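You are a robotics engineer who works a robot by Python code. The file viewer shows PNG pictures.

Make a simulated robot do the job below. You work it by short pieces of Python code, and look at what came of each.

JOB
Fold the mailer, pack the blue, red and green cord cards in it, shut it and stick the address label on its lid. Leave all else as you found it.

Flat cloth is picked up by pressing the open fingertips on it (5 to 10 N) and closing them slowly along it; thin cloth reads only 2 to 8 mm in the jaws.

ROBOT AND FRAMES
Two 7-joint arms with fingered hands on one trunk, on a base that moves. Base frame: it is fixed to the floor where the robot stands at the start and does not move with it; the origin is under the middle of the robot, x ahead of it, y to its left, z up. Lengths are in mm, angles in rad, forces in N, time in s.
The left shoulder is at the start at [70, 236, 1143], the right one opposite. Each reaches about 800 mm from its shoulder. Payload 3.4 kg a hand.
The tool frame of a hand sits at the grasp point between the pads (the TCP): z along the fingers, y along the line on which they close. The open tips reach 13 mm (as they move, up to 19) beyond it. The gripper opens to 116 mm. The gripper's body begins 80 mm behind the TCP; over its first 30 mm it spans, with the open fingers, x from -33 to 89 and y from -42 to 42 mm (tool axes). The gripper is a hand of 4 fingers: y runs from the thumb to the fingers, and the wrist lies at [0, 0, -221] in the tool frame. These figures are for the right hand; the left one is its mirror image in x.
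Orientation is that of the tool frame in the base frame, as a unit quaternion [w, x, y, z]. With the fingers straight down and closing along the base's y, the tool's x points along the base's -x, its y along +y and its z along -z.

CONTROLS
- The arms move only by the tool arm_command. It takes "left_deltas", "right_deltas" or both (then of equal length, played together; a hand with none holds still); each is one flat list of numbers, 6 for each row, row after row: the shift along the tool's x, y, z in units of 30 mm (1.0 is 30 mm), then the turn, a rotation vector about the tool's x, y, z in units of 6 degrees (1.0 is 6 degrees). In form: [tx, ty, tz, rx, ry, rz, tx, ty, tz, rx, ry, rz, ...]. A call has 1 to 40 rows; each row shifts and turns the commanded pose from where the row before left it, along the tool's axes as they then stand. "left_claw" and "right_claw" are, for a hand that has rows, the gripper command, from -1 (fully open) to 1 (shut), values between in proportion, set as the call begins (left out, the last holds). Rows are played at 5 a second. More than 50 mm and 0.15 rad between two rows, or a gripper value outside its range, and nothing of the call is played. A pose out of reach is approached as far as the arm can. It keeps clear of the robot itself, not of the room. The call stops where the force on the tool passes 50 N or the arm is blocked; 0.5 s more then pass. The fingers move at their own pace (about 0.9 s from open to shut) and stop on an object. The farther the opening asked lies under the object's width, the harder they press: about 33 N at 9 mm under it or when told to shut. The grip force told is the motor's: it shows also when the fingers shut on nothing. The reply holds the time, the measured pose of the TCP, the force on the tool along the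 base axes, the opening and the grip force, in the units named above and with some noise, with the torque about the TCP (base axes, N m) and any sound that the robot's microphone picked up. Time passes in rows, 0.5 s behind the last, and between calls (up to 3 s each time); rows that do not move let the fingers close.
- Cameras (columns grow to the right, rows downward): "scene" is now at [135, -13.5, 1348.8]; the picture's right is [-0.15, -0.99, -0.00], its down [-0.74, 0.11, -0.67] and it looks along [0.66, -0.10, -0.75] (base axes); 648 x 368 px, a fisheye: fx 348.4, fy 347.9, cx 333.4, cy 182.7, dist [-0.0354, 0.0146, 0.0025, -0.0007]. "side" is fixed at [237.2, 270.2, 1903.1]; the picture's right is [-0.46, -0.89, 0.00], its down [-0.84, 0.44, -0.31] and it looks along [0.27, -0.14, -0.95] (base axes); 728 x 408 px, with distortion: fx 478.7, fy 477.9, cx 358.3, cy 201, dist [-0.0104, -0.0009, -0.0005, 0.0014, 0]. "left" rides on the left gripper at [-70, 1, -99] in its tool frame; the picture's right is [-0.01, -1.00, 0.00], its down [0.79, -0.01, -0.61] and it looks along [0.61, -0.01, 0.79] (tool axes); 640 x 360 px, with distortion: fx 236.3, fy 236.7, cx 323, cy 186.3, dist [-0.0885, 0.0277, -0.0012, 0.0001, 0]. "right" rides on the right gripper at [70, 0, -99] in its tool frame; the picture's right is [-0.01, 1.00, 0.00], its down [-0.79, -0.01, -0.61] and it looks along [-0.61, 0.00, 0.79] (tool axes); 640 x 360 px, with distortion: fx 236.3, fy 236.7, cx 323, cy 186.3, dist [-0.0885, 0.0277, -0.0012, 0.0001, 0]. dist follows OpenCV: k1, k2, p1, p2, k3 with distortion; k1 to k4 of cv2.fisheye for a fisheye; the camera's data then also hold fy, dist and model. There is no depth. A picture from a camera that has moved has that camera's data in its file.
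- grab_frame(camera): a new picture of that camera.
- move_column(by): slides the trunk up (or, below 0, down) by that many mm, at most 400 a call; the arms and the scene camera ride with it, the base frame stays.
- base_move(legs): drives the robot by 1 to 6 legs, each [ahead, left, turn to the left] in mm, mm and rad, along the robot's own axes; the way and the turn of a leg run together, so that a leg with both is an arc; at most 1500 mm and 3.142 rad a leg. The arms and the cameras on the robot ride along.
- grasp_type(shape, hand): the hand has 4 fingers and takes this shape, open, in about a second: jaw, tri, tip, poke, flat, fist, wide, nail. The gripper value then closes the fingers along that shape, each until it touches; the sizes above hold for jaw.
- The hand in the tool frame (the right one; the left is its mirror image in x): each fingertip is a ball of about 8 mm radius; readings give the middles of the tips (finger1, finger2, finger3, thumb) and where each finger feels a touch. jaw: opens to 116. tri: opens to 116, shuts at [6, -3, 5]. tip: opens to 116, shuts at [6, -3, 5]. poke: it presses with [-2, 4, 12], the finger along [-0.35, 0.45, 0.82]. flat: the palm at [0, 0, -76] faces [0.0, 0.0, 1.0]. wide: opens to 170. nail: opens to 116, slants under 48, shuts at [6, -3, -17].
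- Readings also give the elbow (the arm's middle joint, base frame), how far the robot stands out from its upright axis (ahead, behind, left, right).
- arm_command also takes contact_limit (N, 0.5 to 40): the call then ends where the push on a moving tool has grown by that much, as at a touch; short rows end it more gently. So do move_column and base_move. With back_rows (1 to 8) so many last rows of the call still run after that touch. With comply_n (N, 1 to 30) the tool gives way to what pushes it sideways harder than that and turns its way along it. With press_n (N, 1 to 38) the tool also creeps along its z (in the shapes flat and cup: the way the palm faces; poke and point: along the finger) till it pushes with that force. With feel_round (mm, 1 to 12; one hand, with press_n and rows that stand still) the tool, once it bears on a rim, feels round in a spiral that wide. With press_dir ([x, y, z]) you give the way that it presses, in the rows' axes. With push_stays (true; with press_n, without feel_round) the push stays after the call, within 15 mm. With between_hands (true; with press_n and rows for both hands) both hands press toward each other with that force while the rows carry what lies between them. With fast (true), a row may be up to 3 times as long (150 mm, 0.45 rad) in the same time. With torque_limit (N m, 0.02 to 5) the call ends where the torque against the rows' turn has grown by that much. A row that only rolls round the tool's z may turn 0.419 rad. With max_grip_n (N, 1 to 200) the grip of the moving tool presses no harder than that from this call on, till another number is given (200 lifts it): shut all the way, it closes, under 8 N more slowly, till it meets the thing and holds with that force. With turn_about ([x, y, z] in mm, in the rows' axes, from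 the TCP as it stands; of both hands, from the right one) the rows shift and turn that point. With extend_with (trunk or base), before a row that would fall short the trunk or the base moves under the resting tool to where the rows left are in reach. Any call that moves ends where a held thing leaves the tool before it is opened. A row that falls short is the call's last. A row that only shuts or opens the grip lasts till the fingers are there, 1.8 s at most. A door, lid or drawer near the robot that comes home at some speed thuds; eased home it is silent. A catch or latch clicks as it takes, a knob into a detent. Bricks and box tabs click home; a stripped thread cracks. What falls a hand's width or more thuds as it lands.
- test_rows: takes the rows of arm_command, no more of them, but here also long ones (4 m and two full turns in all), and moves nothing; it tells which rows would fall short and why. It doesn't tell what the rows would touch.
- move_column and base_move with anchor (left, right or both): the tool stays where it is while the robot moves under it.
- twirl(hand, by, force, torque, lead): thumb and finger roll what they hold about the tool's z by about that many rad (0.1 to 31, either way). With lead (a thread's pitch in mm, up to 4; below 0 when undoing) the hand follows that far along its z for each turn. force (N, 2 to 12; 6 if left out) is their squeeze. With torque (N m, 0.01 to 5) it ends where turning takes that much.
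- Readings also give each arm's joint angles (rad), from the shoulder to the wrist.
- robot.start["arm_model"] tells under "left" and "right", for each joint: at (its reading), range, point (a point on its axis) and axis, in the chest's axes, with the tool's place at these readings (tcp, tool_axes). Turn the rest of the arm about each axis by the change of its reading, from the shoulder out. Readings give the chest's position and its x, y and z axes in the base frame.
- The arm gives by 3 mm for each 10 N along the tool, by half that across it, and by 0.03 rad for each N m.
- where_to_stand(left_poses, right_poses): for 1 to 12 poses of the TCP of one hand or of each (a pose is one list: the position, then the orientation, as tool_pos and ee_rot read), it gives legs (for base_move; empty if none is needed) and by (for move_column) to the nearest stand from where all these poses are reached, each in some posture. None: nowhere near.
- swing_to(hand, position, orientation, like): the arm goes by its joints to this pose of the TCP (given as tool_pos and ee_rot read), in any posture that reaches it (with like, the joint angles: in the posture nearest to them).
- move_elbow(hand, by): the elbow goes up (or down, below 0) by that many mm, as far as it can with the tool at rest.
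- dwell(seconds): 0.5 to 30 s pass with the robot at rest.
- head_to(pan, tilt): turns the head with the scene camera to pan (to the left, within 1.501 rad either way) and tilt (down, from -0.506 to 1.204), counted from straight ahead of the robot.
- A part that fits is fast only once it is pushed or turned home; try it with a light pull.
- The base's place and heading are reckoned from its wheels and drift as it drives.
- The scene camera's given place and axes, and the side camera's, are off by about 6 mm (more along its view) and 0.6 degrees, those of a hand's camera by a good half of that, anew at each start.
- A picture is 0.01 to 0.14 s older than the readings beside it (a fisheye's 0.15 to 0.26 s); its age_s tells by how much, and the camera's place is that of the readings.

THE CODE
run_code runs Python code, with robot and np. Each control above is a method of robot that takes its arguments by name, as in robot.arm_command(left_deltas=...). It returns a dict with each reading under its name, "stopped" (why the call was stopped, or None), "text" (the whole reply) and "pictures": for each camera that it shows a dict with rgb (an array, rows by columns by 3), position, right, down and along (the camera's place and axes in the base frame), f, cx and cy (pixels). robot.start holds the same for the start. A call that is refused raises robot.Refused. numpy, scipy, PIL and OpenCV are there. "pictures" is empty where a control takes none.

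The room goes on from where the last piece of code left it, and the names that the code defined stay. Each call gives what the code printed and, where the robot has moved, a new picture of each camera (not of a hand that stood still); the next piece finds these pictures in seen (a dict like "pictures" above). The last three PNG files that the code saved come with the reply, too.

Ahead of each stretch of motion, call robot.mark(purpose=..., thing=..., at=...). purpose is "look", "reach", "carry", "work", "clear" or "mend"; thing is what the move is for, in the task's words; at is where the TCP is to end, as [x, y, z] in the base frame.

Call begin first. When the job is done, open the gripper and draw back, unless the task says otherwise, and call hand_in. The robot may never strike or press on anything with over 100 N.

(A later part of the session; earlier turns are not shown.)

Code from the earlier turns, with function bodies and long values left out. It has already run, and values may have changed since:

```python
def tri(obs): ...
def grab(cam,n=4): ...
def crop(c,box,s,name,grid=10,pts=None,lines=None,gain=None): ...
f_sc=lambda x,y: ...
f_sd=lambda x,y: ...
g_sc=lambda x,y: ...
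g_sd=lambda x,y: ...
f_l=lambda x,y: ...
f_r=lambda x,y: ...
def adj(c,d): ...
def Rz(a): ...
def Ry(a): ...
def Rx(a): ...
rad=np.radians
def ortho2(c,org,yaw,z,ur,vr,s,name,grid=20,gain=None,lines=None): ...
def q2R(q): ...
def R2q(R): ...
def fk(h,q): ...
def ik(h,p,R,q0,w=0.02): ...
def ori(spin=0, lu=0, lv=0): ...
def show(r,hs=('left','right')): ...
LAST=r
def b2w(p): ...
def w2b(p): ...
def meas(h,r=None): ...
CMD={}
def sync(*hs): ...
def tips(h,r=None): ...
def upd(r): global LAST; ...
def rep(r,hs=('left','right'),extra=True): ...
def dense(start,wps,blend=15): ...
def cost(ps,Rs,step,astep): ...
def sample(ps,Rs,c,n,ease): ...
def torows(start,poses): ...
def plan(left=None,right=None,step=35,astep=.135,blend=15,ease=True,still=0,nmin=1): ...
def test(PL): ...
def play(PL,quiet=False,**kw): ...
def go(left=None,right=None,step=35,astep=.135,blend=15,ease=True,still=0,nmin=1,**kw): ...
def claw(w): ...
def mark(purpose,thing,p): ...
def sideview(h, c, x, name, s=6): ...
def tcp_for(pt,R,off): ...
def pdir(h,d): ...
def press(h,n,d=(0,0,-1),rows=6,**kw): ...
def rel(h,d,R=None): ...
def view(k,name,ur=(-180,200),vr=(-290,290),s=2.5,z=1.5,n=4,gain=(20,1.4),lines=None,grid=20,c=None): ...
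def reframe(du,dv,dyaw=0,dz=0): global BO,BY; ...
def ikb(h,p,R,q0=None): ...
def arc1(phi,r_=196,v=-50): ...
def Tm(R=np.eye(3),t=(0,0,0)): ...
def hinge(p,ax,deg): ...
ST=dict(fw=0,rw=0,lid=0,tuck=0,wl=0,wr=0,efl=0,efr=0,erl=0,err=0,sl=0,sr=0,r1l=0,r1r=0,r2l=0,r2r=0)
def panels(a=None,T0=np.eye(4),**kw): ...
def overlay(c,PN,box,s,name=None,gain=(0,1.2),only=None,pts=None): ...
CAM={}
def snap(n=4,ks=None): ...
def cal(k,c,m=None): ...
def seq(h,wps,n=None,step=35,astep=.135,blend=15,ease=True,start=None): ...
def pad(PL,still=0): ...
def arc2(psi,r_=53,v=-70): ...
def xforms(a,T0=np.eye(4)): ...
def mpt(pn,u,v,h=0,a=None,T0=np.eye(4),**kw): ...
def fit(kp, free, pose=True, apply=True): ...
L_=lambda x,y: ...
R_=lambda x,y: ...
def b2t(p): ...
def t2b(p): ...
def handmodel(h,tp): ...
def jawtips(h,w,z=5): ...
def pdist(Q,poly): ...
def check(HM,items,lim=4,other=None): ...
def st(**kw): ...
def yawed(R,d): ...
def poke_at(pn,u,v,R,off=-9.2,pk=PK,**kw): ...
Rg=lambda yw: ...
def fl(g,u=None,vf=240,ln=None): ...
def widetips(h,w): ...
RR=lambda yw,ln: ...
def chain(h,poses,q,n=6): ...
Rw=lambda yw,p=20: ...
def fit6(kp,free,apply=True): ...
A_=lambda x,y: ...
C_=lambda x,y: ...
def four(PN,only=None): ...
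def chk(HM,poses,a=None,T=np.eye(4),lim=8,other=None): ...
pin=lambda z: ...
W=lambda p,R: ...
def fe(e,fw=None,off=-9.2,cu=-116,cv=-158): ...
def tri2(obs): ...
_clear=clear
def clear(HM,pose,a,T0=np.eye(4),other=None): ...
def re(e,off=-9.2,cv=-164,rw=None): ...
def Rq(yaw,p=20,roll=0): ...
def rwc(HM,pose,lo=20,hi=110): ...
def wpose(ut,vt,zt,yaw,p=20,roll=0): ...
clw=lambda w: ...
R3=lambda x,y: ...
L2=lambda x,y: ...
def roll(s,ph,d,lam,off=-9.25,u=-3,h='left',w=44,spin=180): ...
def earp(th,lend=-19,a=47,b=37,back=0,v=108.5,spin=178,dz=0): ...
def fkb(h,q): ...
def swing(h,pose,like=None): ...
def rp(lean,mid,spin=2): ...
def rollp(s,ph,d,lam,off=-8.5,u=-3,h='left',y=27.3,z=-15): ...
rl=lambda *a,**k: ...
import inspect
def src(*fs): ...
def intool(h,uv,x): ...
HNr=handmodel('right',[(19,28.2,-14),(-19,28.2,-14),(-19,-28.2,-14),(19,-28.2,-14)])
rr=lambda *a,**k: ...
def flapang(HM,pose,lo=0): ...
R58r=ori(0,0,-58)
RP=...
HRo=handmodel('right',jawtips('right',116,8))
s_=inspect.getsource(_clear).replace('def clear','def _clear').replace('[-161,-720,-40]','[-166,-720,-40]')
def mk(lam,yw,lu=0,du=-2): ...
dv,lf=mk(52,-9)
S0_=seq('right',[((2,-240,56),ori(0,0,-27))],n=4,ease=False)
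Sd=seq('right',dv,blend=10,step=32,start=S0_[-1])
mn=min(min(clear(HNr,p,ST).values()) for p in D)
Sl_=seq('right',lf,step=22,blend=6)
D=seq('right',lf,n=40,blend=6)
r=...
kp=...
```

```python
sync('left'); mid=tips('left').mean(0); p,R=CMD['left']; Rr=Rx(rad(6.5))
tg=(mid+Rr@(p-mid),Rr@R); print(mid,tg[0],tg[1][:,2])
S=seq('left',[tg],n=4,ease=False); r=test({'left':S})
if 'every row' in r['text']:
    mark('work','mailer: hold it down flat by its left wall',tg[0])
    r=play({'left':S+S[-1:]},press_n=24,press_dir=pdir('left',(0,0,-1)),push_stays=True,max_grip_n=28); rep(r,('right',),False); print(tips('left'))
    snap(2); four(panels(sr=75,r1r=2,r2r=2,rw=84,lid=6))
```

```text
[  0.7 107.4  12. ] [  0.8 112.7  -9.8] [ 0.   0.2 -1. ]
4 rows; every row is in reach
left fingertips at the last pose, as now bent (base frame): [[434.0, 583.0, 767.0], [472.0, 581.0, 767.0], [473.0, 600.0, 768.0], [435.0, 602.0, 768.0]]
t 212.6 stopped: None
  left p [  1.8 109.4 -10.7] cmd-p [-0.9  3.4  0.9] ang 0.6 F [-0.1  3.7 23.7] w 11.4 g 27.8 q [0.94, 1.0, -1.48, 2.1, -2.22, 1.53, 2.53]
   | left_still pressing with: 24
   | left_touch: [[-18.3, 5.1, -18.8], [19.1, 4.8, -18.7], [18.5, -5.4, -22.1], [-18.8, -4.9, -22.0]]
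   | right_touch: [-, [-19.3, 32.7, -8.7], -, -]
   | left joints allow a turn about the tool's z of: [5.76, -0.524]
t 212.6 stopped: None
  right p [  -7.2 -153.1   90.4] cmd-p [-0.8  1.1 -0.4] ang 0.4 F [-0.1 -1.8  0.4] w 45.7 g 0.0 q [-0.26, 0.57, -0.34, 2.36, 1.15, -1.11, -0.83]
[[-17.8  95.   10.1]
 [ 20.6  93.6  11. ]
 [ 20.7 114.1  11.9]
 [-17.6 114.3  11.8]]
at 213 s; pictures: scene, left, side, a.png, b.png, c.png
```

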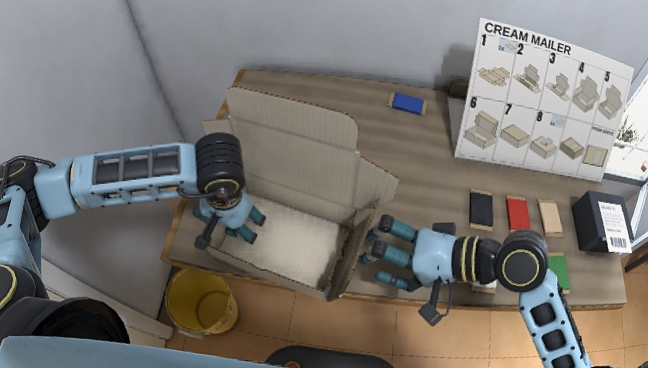

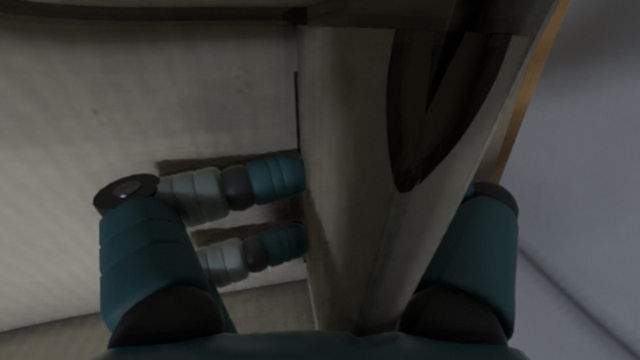

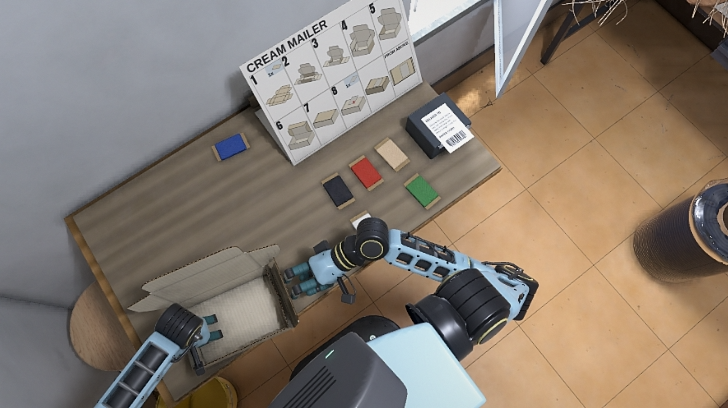

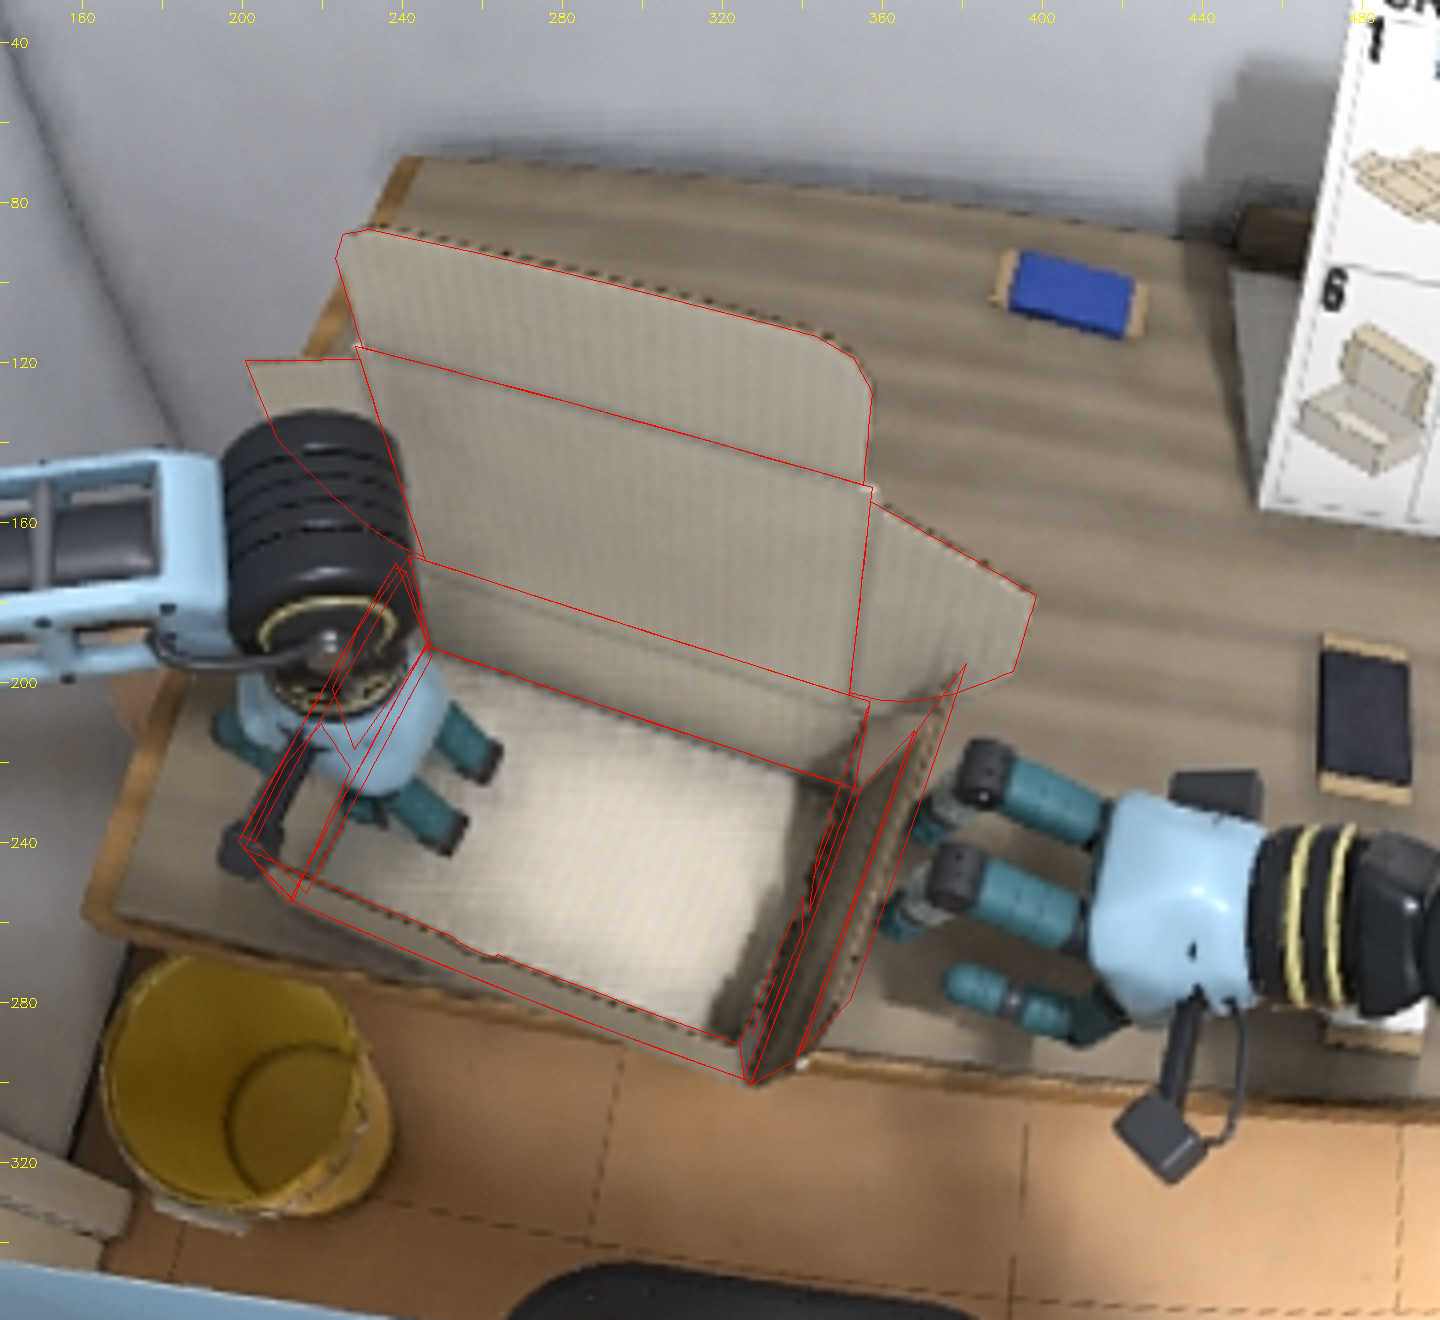

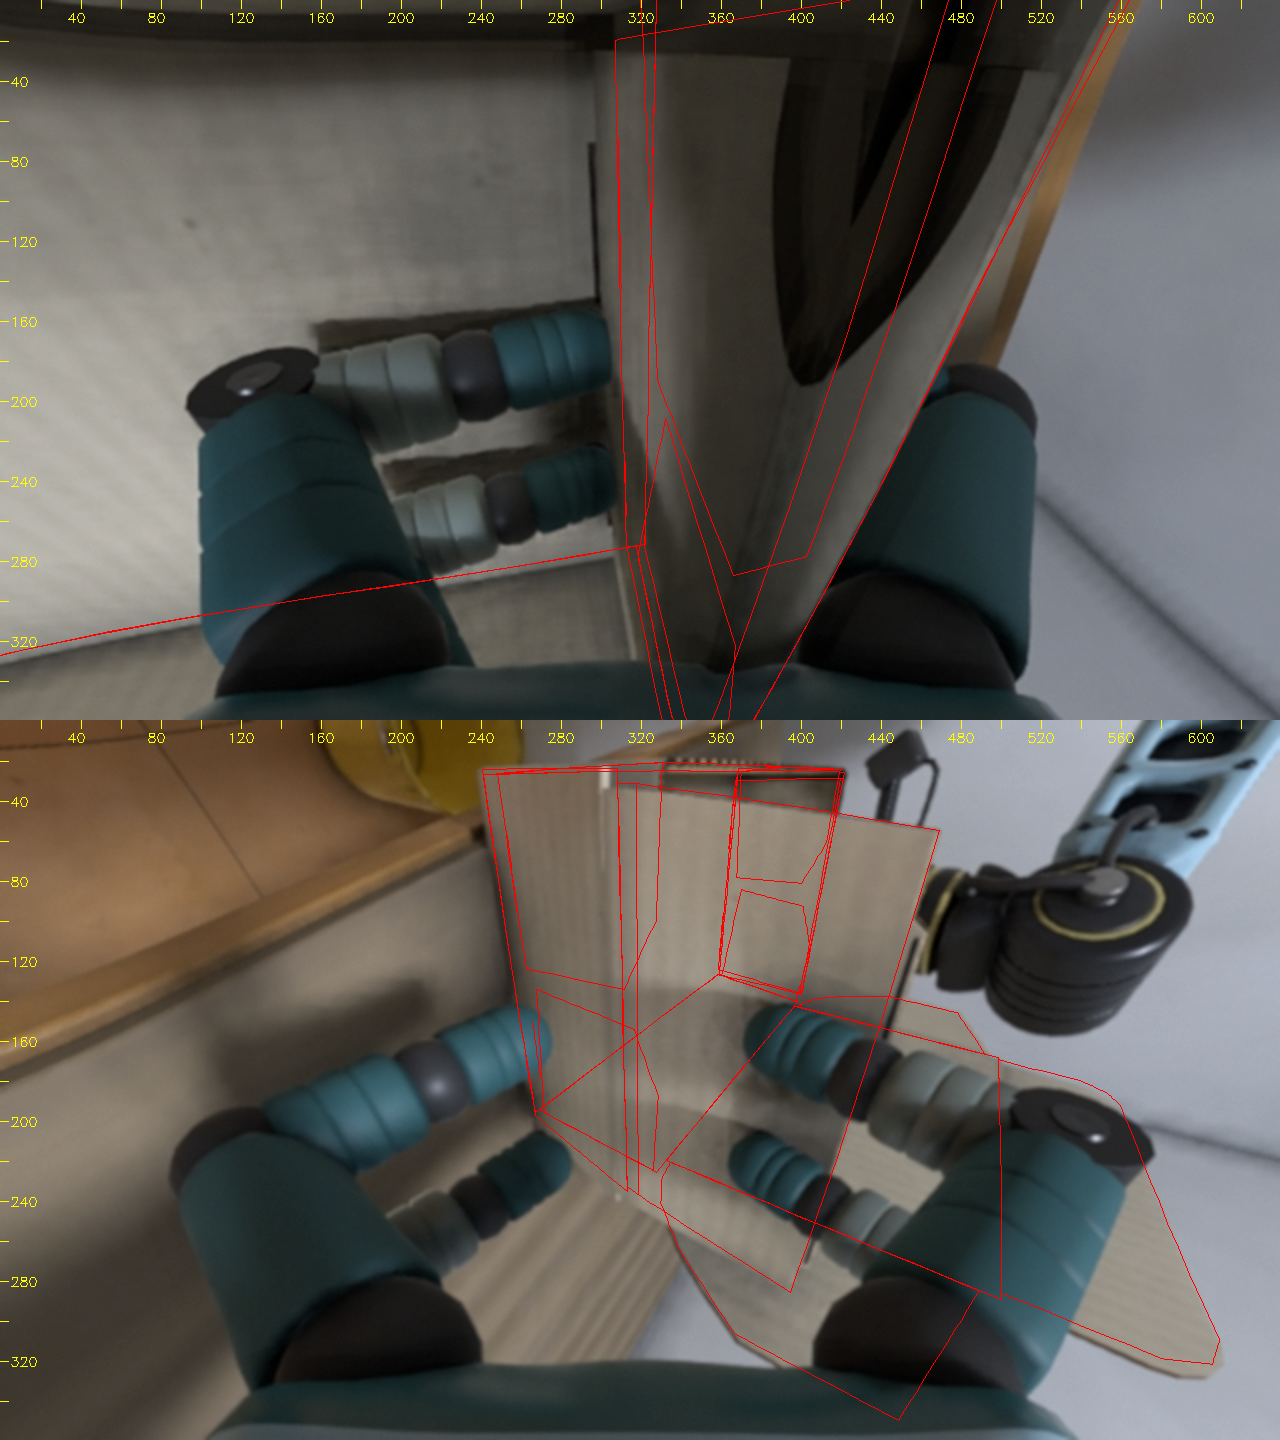

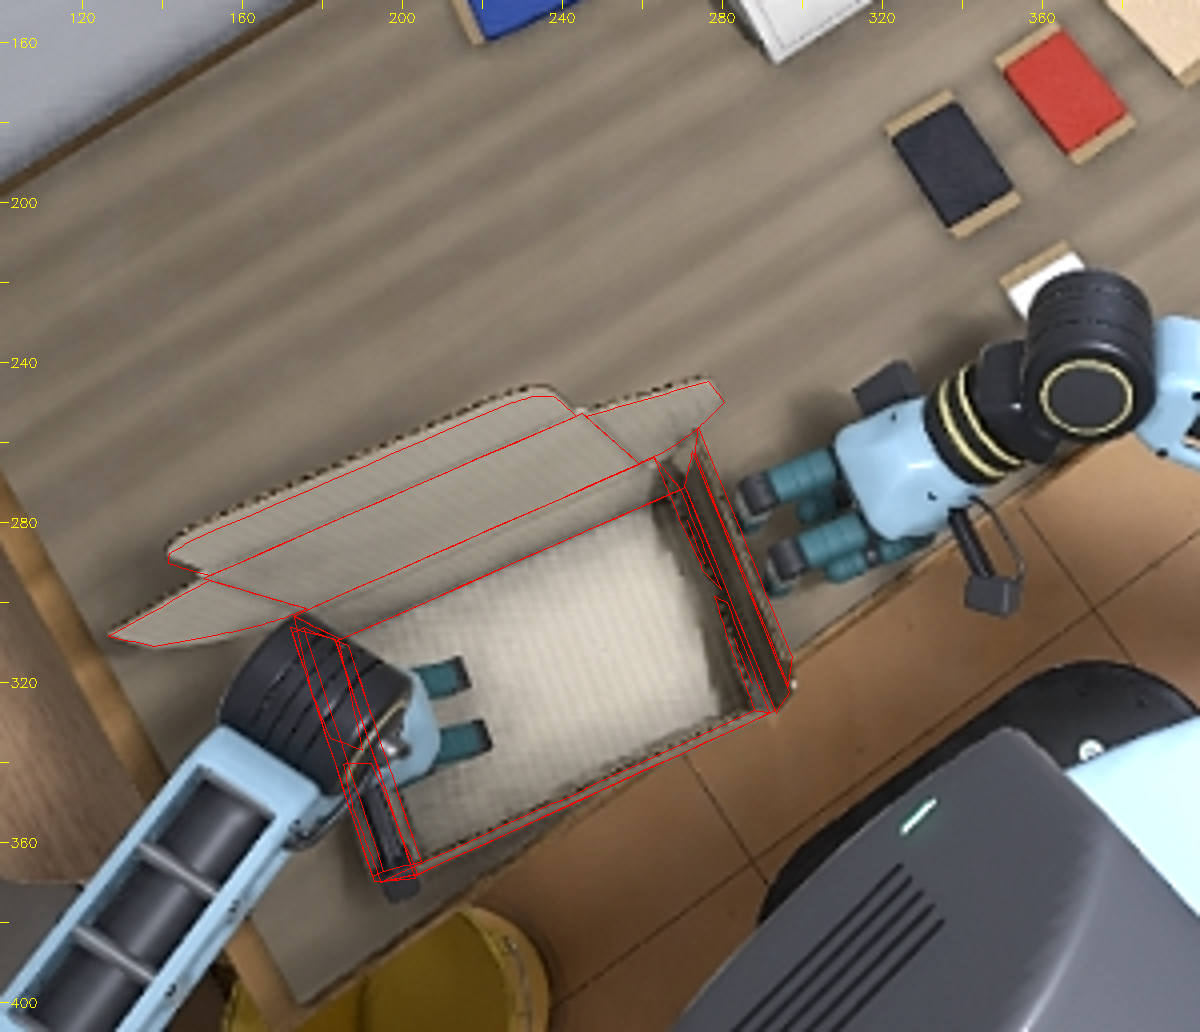

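```python
reframe(0,-1.3,0); ST.update(rw=87,lid=2.5,sr=75)
OL=(handmodel('left',LAST['left_fingertips']),meas('left'))
RP=[(85,3,50,58,-8.5),(91,3,48,58,-8.5),(91,22,45,54,-8.5),(91,45,42,47,-8.5),(91,68,38,37,-8.5),(91,90,36,28,-8.5),(91,102,38,23,-8.5),(91,114,41,17,-8.5),(91,127,46,10,-8.5),(91,139,52,5,-8.5)]
S=seq('right',[rr(*a)[0] for a in RP],step=13,astep=.075,blend=4); 
chk(HNr,S[-1:],a=rr(*RP[-1])[1],lim=30,other=OL)
r=test({'right':S})
if 'every row' in r['text']:
    mark('work','mailer: roll the right inner wall over the ears',S[-1][0])
    r=play({'right':S}); rep(r,('left',),False); print(tips('right'))
    snap(2); four(panels(sr=91,r1r=69,r2r=69,efr=90,err=90))
```

```text
f0t-r2r -1@0; f1t-r2r -1@0; f2t-sr 0@0; f3t-sr 0@0; f3t-efr 3@0; f2t-err 3@0; f2m-sr 13@0; f3m-sr 13@0; pod-wr 14@0; pod-lid 15@0; f3m-efr 15@0; f2m-err 15@0; f0m-r2r 16@0; f1m-r2r 16@0; f2t-efr 16@0; f3t-err 19@0; f2p-r1r 20@0; f3p-r1r 20@0; f2p-sr 20@0; f3p-sr 20@0; motor-tuck 21@0; f2p-r2r 23@0; f3p-r2r 23@0; f2m-efr 23@0; f2m-r1r 24@0; f3m-r1r 24@0; f2t-base 24@0; f3t-base 24@0; f3p-efr 24@0; f2t-r1r 25@0; f3t-r1r 25@0; f2t-table 25@0; f3t-table 25@0; f2p-err 26@0; body-r2r 26@0; body-r1r 26@0; f3m-err 26@0; motor-lid 27@0; body-sr 28@0; f0t-base 28@0; f1t-base 28@0; f2t-r2r 29@0; f3t-r2r 29@0; cam-r2r 29@0; cam-r1r 29@0; motor-wr 30@0
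17 rows; every row is in reach
right fingertips at the last pose, as now bent (base frame): [[425.0, 422.0, 803.0], [463.0, 420.0, 803.0], [460.0, 364.0, 798.0], [422.0, 366.0, 798.0]]
t 216.7 stopped: None
  right p [ -1.1 -88.8  23.3] cmd-p [-0.9 -1.3 -1.4] ang 0.2 F [ 0.7 -2.5  3.5] w 46.3 g 0.1 q [0.4, 0.07, -0.99, 1.89, 0.43, -1.95, -0.23]
   | left_still pressing with: 24
   | left_touch: [[-17.2, 5.2, -19.2], [19.5, 5.0, -19.0], [18.7, -4.7, -22.7], [-19.1, -4.4, -22.1]]
   | right_touch: [[19.3, 23.3, -9.6], [-19.0, 22.9, -10.3], [-19.3, -22.3, -13.7], [18.8, -22.5, -13.7]]
   | right joints allow a turn about the tool's z of: [3.491, -3.316]
t 216.7 stopped: None
  left p [  1.9 110.7 -10.9] cmd-p [-0.1 -0.   0.2] ang 0.0 F [-0.3  3.1 24.9] w 11.4 g 27.7 q [0.94, 1.0, -1.48, 2.11, -2.22, 1.53, 2.54]
[[ -20.   -62.2   39.1]
 [  17.5  -61.4   39.9]
 [  18.4 -118.1   34.1]
 [ -20.3 -118.4   35. ]]
at 217 s; pictures: scene, right, side, a.png, b.png, c.png
```

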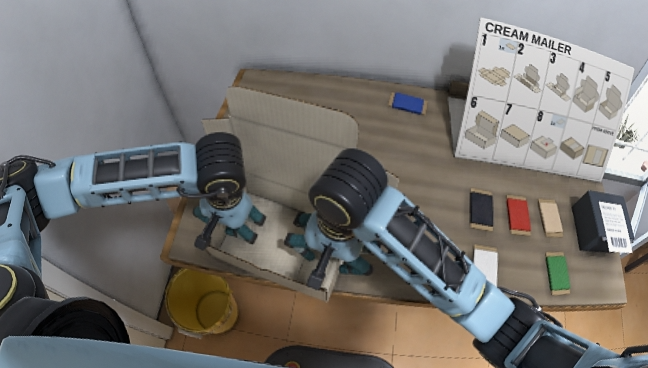

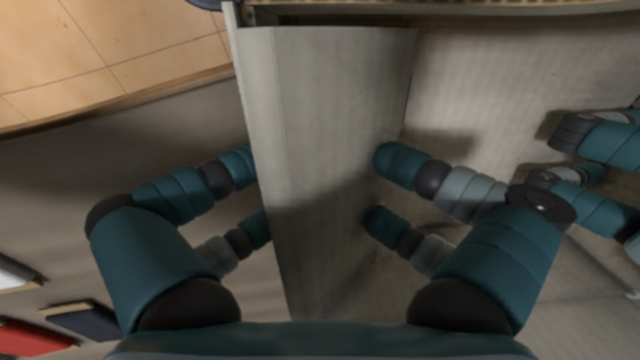

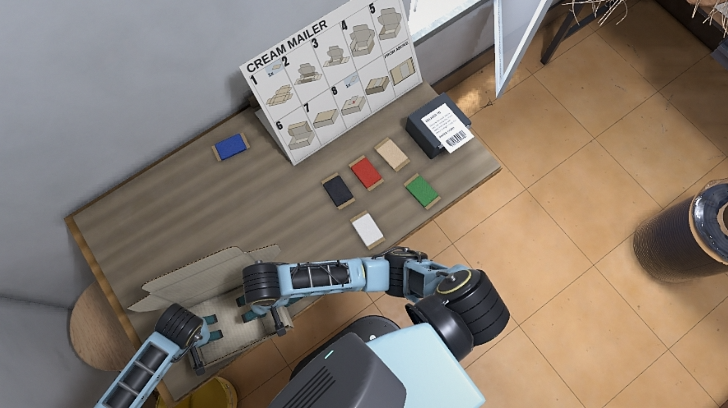

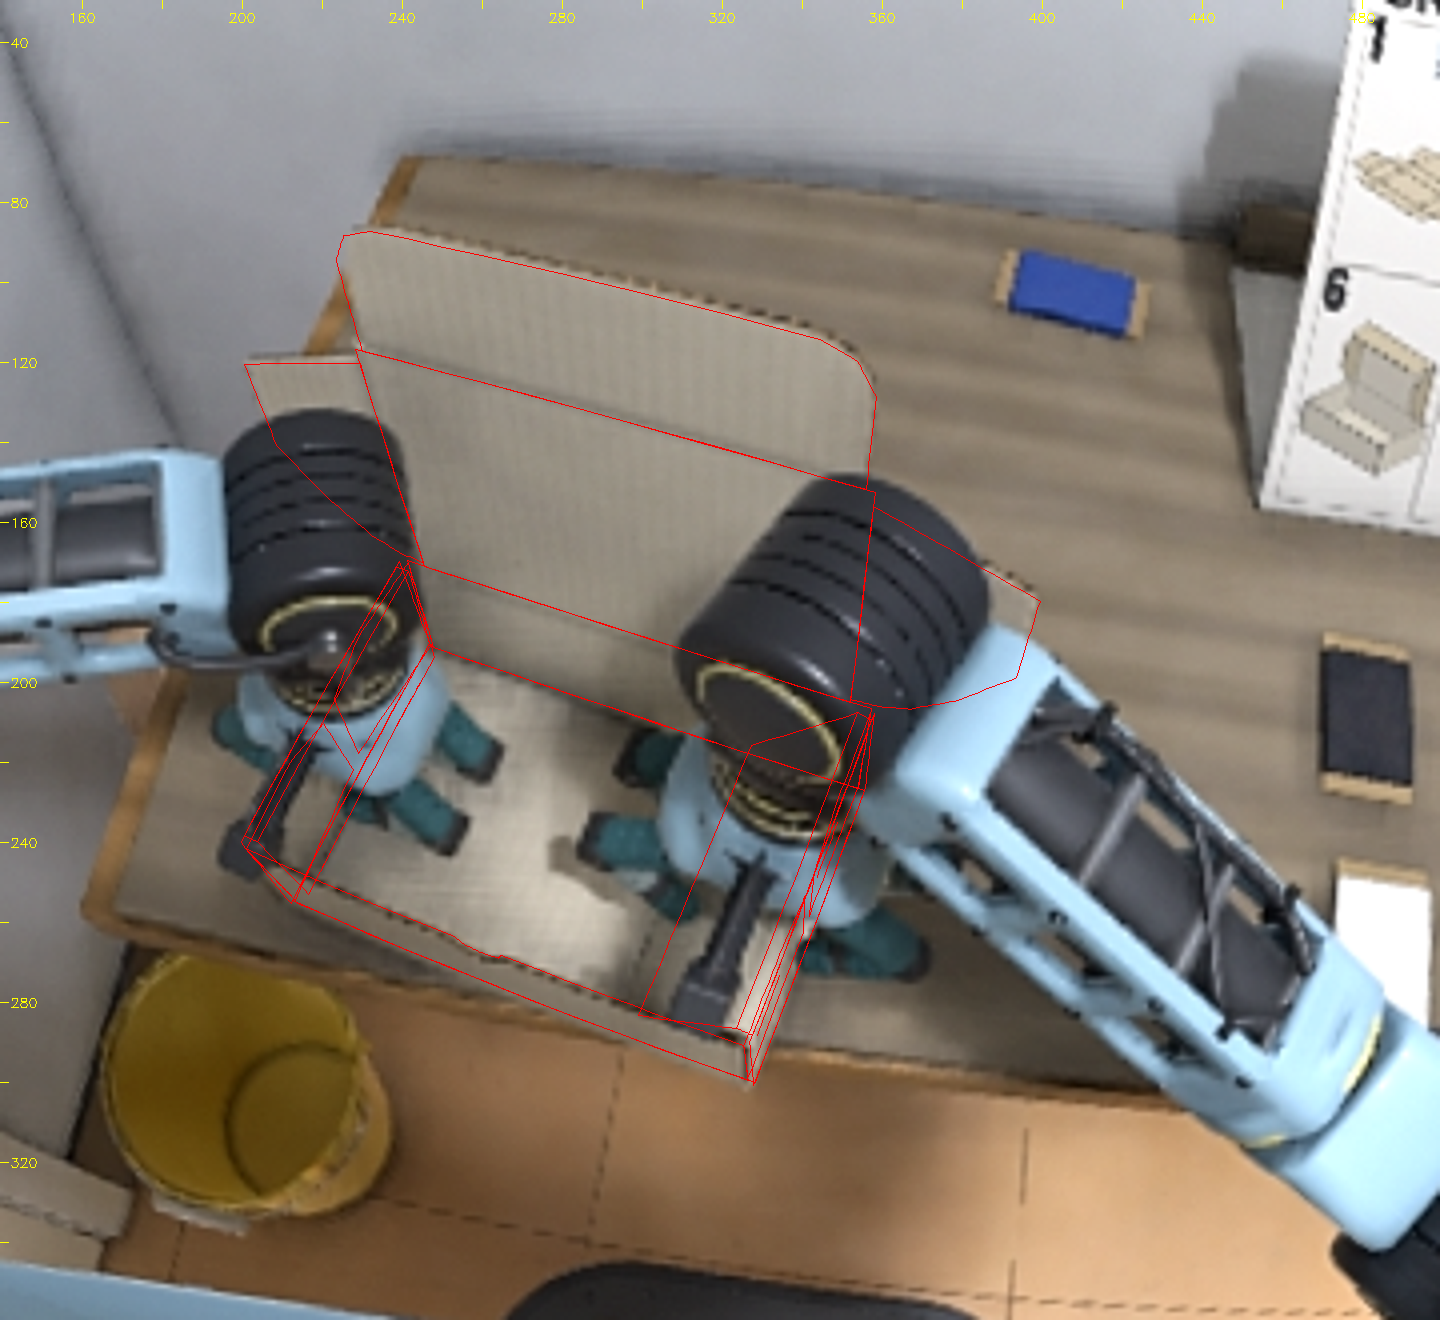

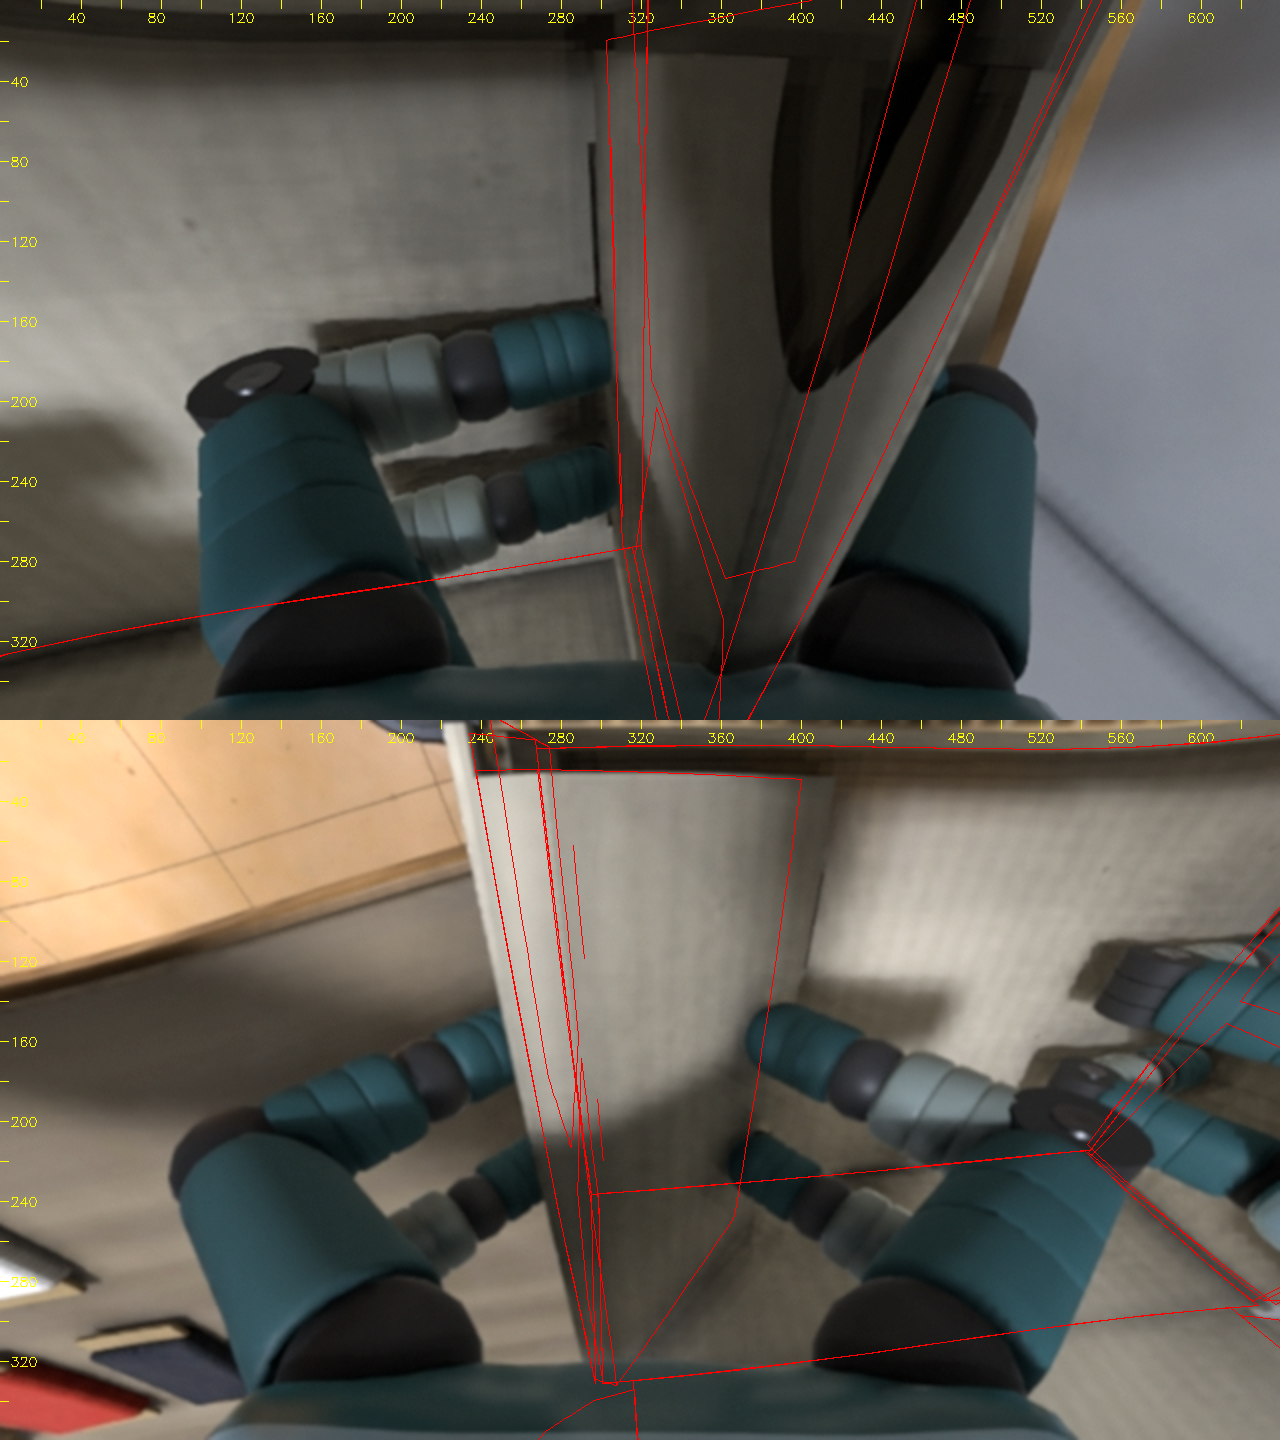

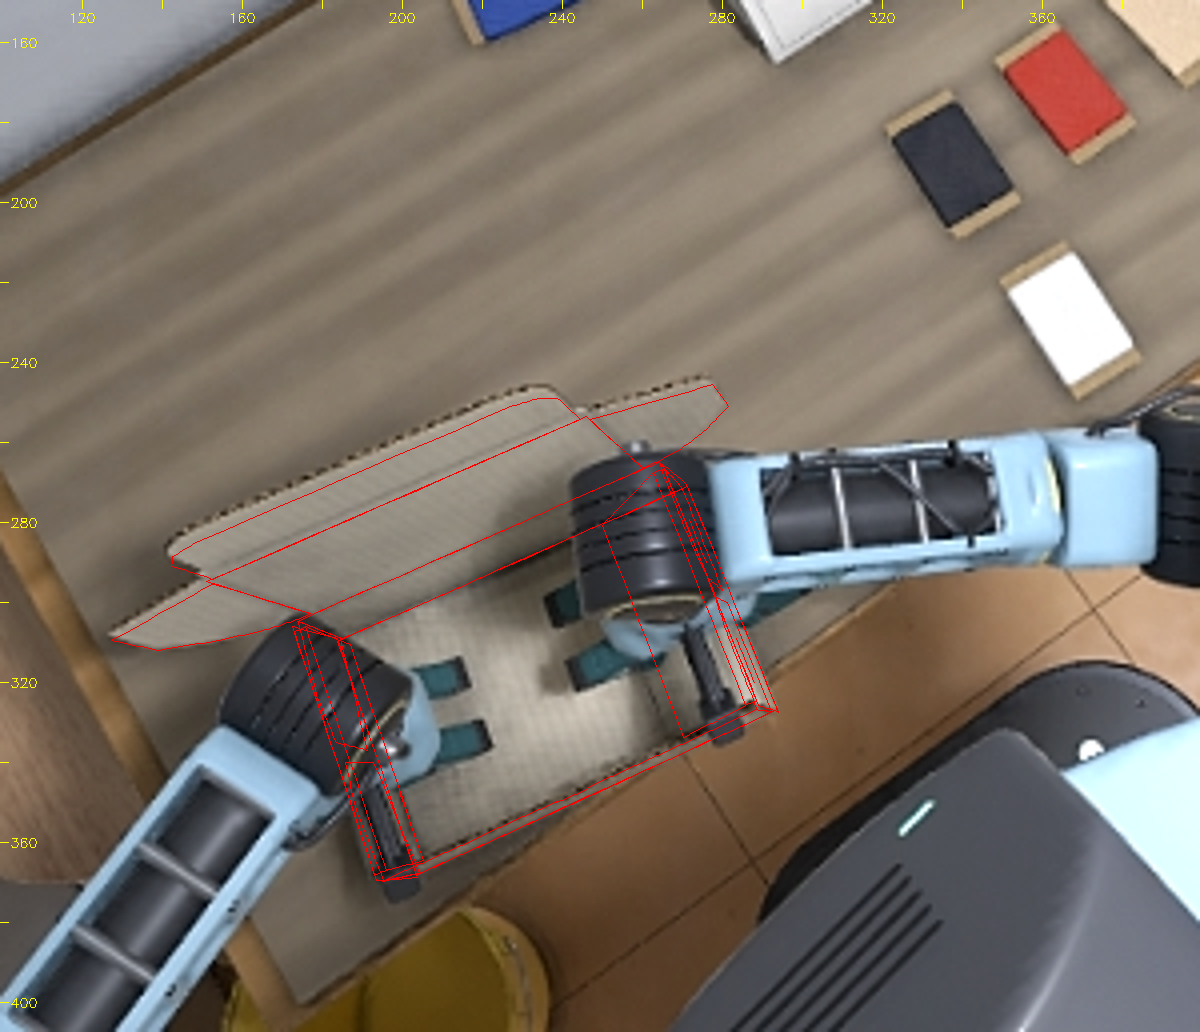

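```python
wl=[((-2,-95.5,14.5),ori(0,0,-6)),((-2,-100.5,9.5),ori(0,0,-7)),((-2,-104.5,7),ori(0,0,-8))]
S=seq('right',wl,n=8,blend=2,ease=False); S=S+S[-1:]*3
r=test({'right':S})
if 'every row' in r['text']:
    mark('work','mailer: press the right inner wall out against the ears',S[-1][0])
    r=play({'right':S},right_claw=1,max_grip_n=32); rep(r,('left',),False); print(tips('right'),np.array(LAST['right_fingertips']))
    snap(2); overlay(CAM['right'],panels(sr=90,r1r=90,r2r=90,efr=90,err=90),(0,0,640,360),2,'a.png',gain=(0,1.4))
```

```text
11 rows; every row is in reach
right fingertips at the last pose, as now bent (base frame): [[424.0, 407.0, 789.0], [462.0, 405.0, 789.0], [459.0, 349.0, 781.0], [421.0, 351.0, 781.0]]
t 219.0 stopped: None
  right p [   0.3 -101.9   12.9] cmd-p [-2.3 -2.6 -5.9] ang 0.9 F [ 2.1  4.5 17. ] w 14.2 g 32.2 q [0.34, 0.13, -0.96, 1.94, 0.43, -1.89, -0.27]
   | left_mean force: [1.56, 3.9, 24.8]
   | left_still pressing with: 24
   | left_touch: [[-18.0, 4.3, -18.7], [18.9, 5.5, -19.4], [18.6, -4.9, -21.7], [-18.7, -4.8, -22.7]]
   | right_mean force: [1.61, 4.3, 17.89]
   | right_touch: [[18.8, 2.7, -24.5], [-19.0, 2.9, -25.7], [-19.3, -7.1, -19.8], [18.7, -6.8, -20.3]]
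   | right joints allow a turn about the tool's z of: [1.396, -3.316]
t 219.0 stopped: None
  left p [  2.  111.8 -10.6] cmd-p [-0.2 -1.1 -0.1] ang 0.0 F [ 1.9  4.4 24.3] w 11.4 g 27.3 q [0.94, 1.0, -1.48, 2.1, -2.22, 1.53, 2.53]
[[ -19.   -96.4   38.9]
 [  19.   -97.6   38.2]
 [  18.8 -116.8   33.2]
 [ -18.2 -117.1   32.5]] [[ 19.3   8.7 -25.1]
 [-18.7   7.4 -24.6]
 [-18.5 -12.2 -22. ]
 [ 18.5 -12.6 -21.3]]
at 219 s; pictures: scene, right, side, a.png
```

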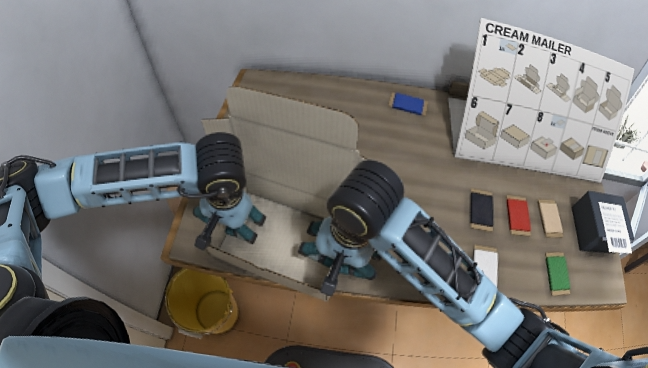

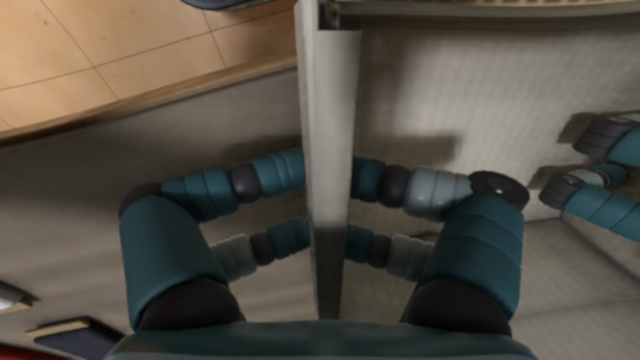

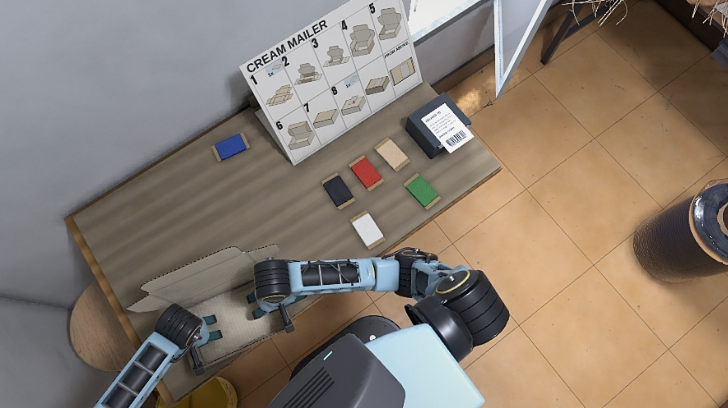

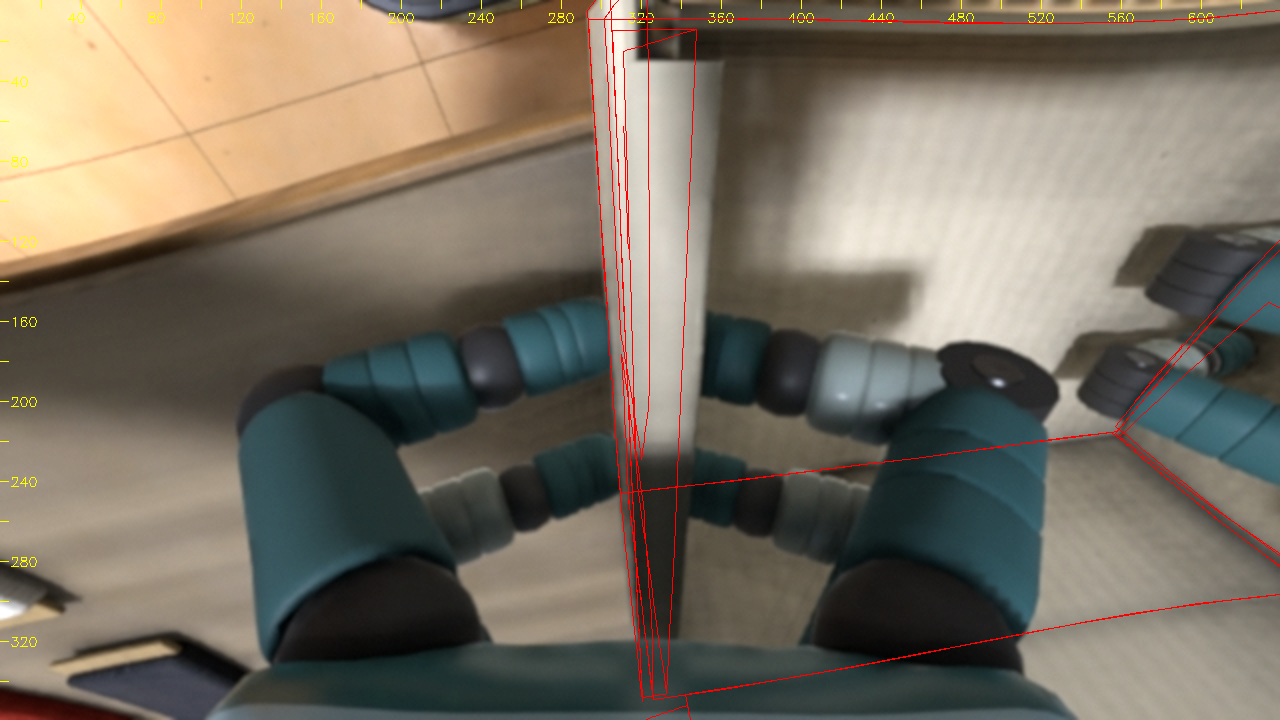

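```python
S=seq('right',[rel('right',(1.5,1.5,6.5))],n=2,ease=False)
r=play({'right':S+S[-1:]*2}); print(tips('right'),np.array(LAST['right_fingertips']))
snap(2); crop(CAM['right'],(250,0,420,200),6,'a.png',grid=10,gain=(20,1.5));
```

```text
t 219.9 stopped: None
  right p [  -0.3 -102.6   14.6] cmd-p [-0.2 -0.4 -1.1] ang 0.9 F [-3.4  3.1  3.5] w 13.8 g 32.1 q [0.35, 0.13, -0.96, 1.95, 0.43, -1.9, -0.27]
   | left_mean force: [1.0, 4.58, 24.42]
   | left_still pressing with: 24
   | left_touch: [[-17.7, 5.2, -18.7], [19.0, 4.6, -19.1], [18.9, -5.4, -21.8], [-19.4, -4.8, -22.1]]
   | right_mean force: [-2.98, 3.76, 3.79]
   | right_touch: [[18.9, 2.5, -24.7], [-18.8, 3.2, -24.4], [-18.4, -7.1, -21.0], [19.5, -7.6, -20.3]]
   | right joints allow a turn about the tool's z of: [1.396, -3.316]
[[ -19.5  -98.2   40.2]
 [  19.5  -98.    39. ]
 [  18.5 -117.3   33.6]
 [ -18.8 -117.7   34.2]] [[ 19.2   7.5 -24.9]
 [-19.8   7.5 -23.6]
 [-18.8 -12.3 -20.7]
 [ 18.5 -12.6 -21.3]]
at 220 s; pictures: scene, side, a.png
```

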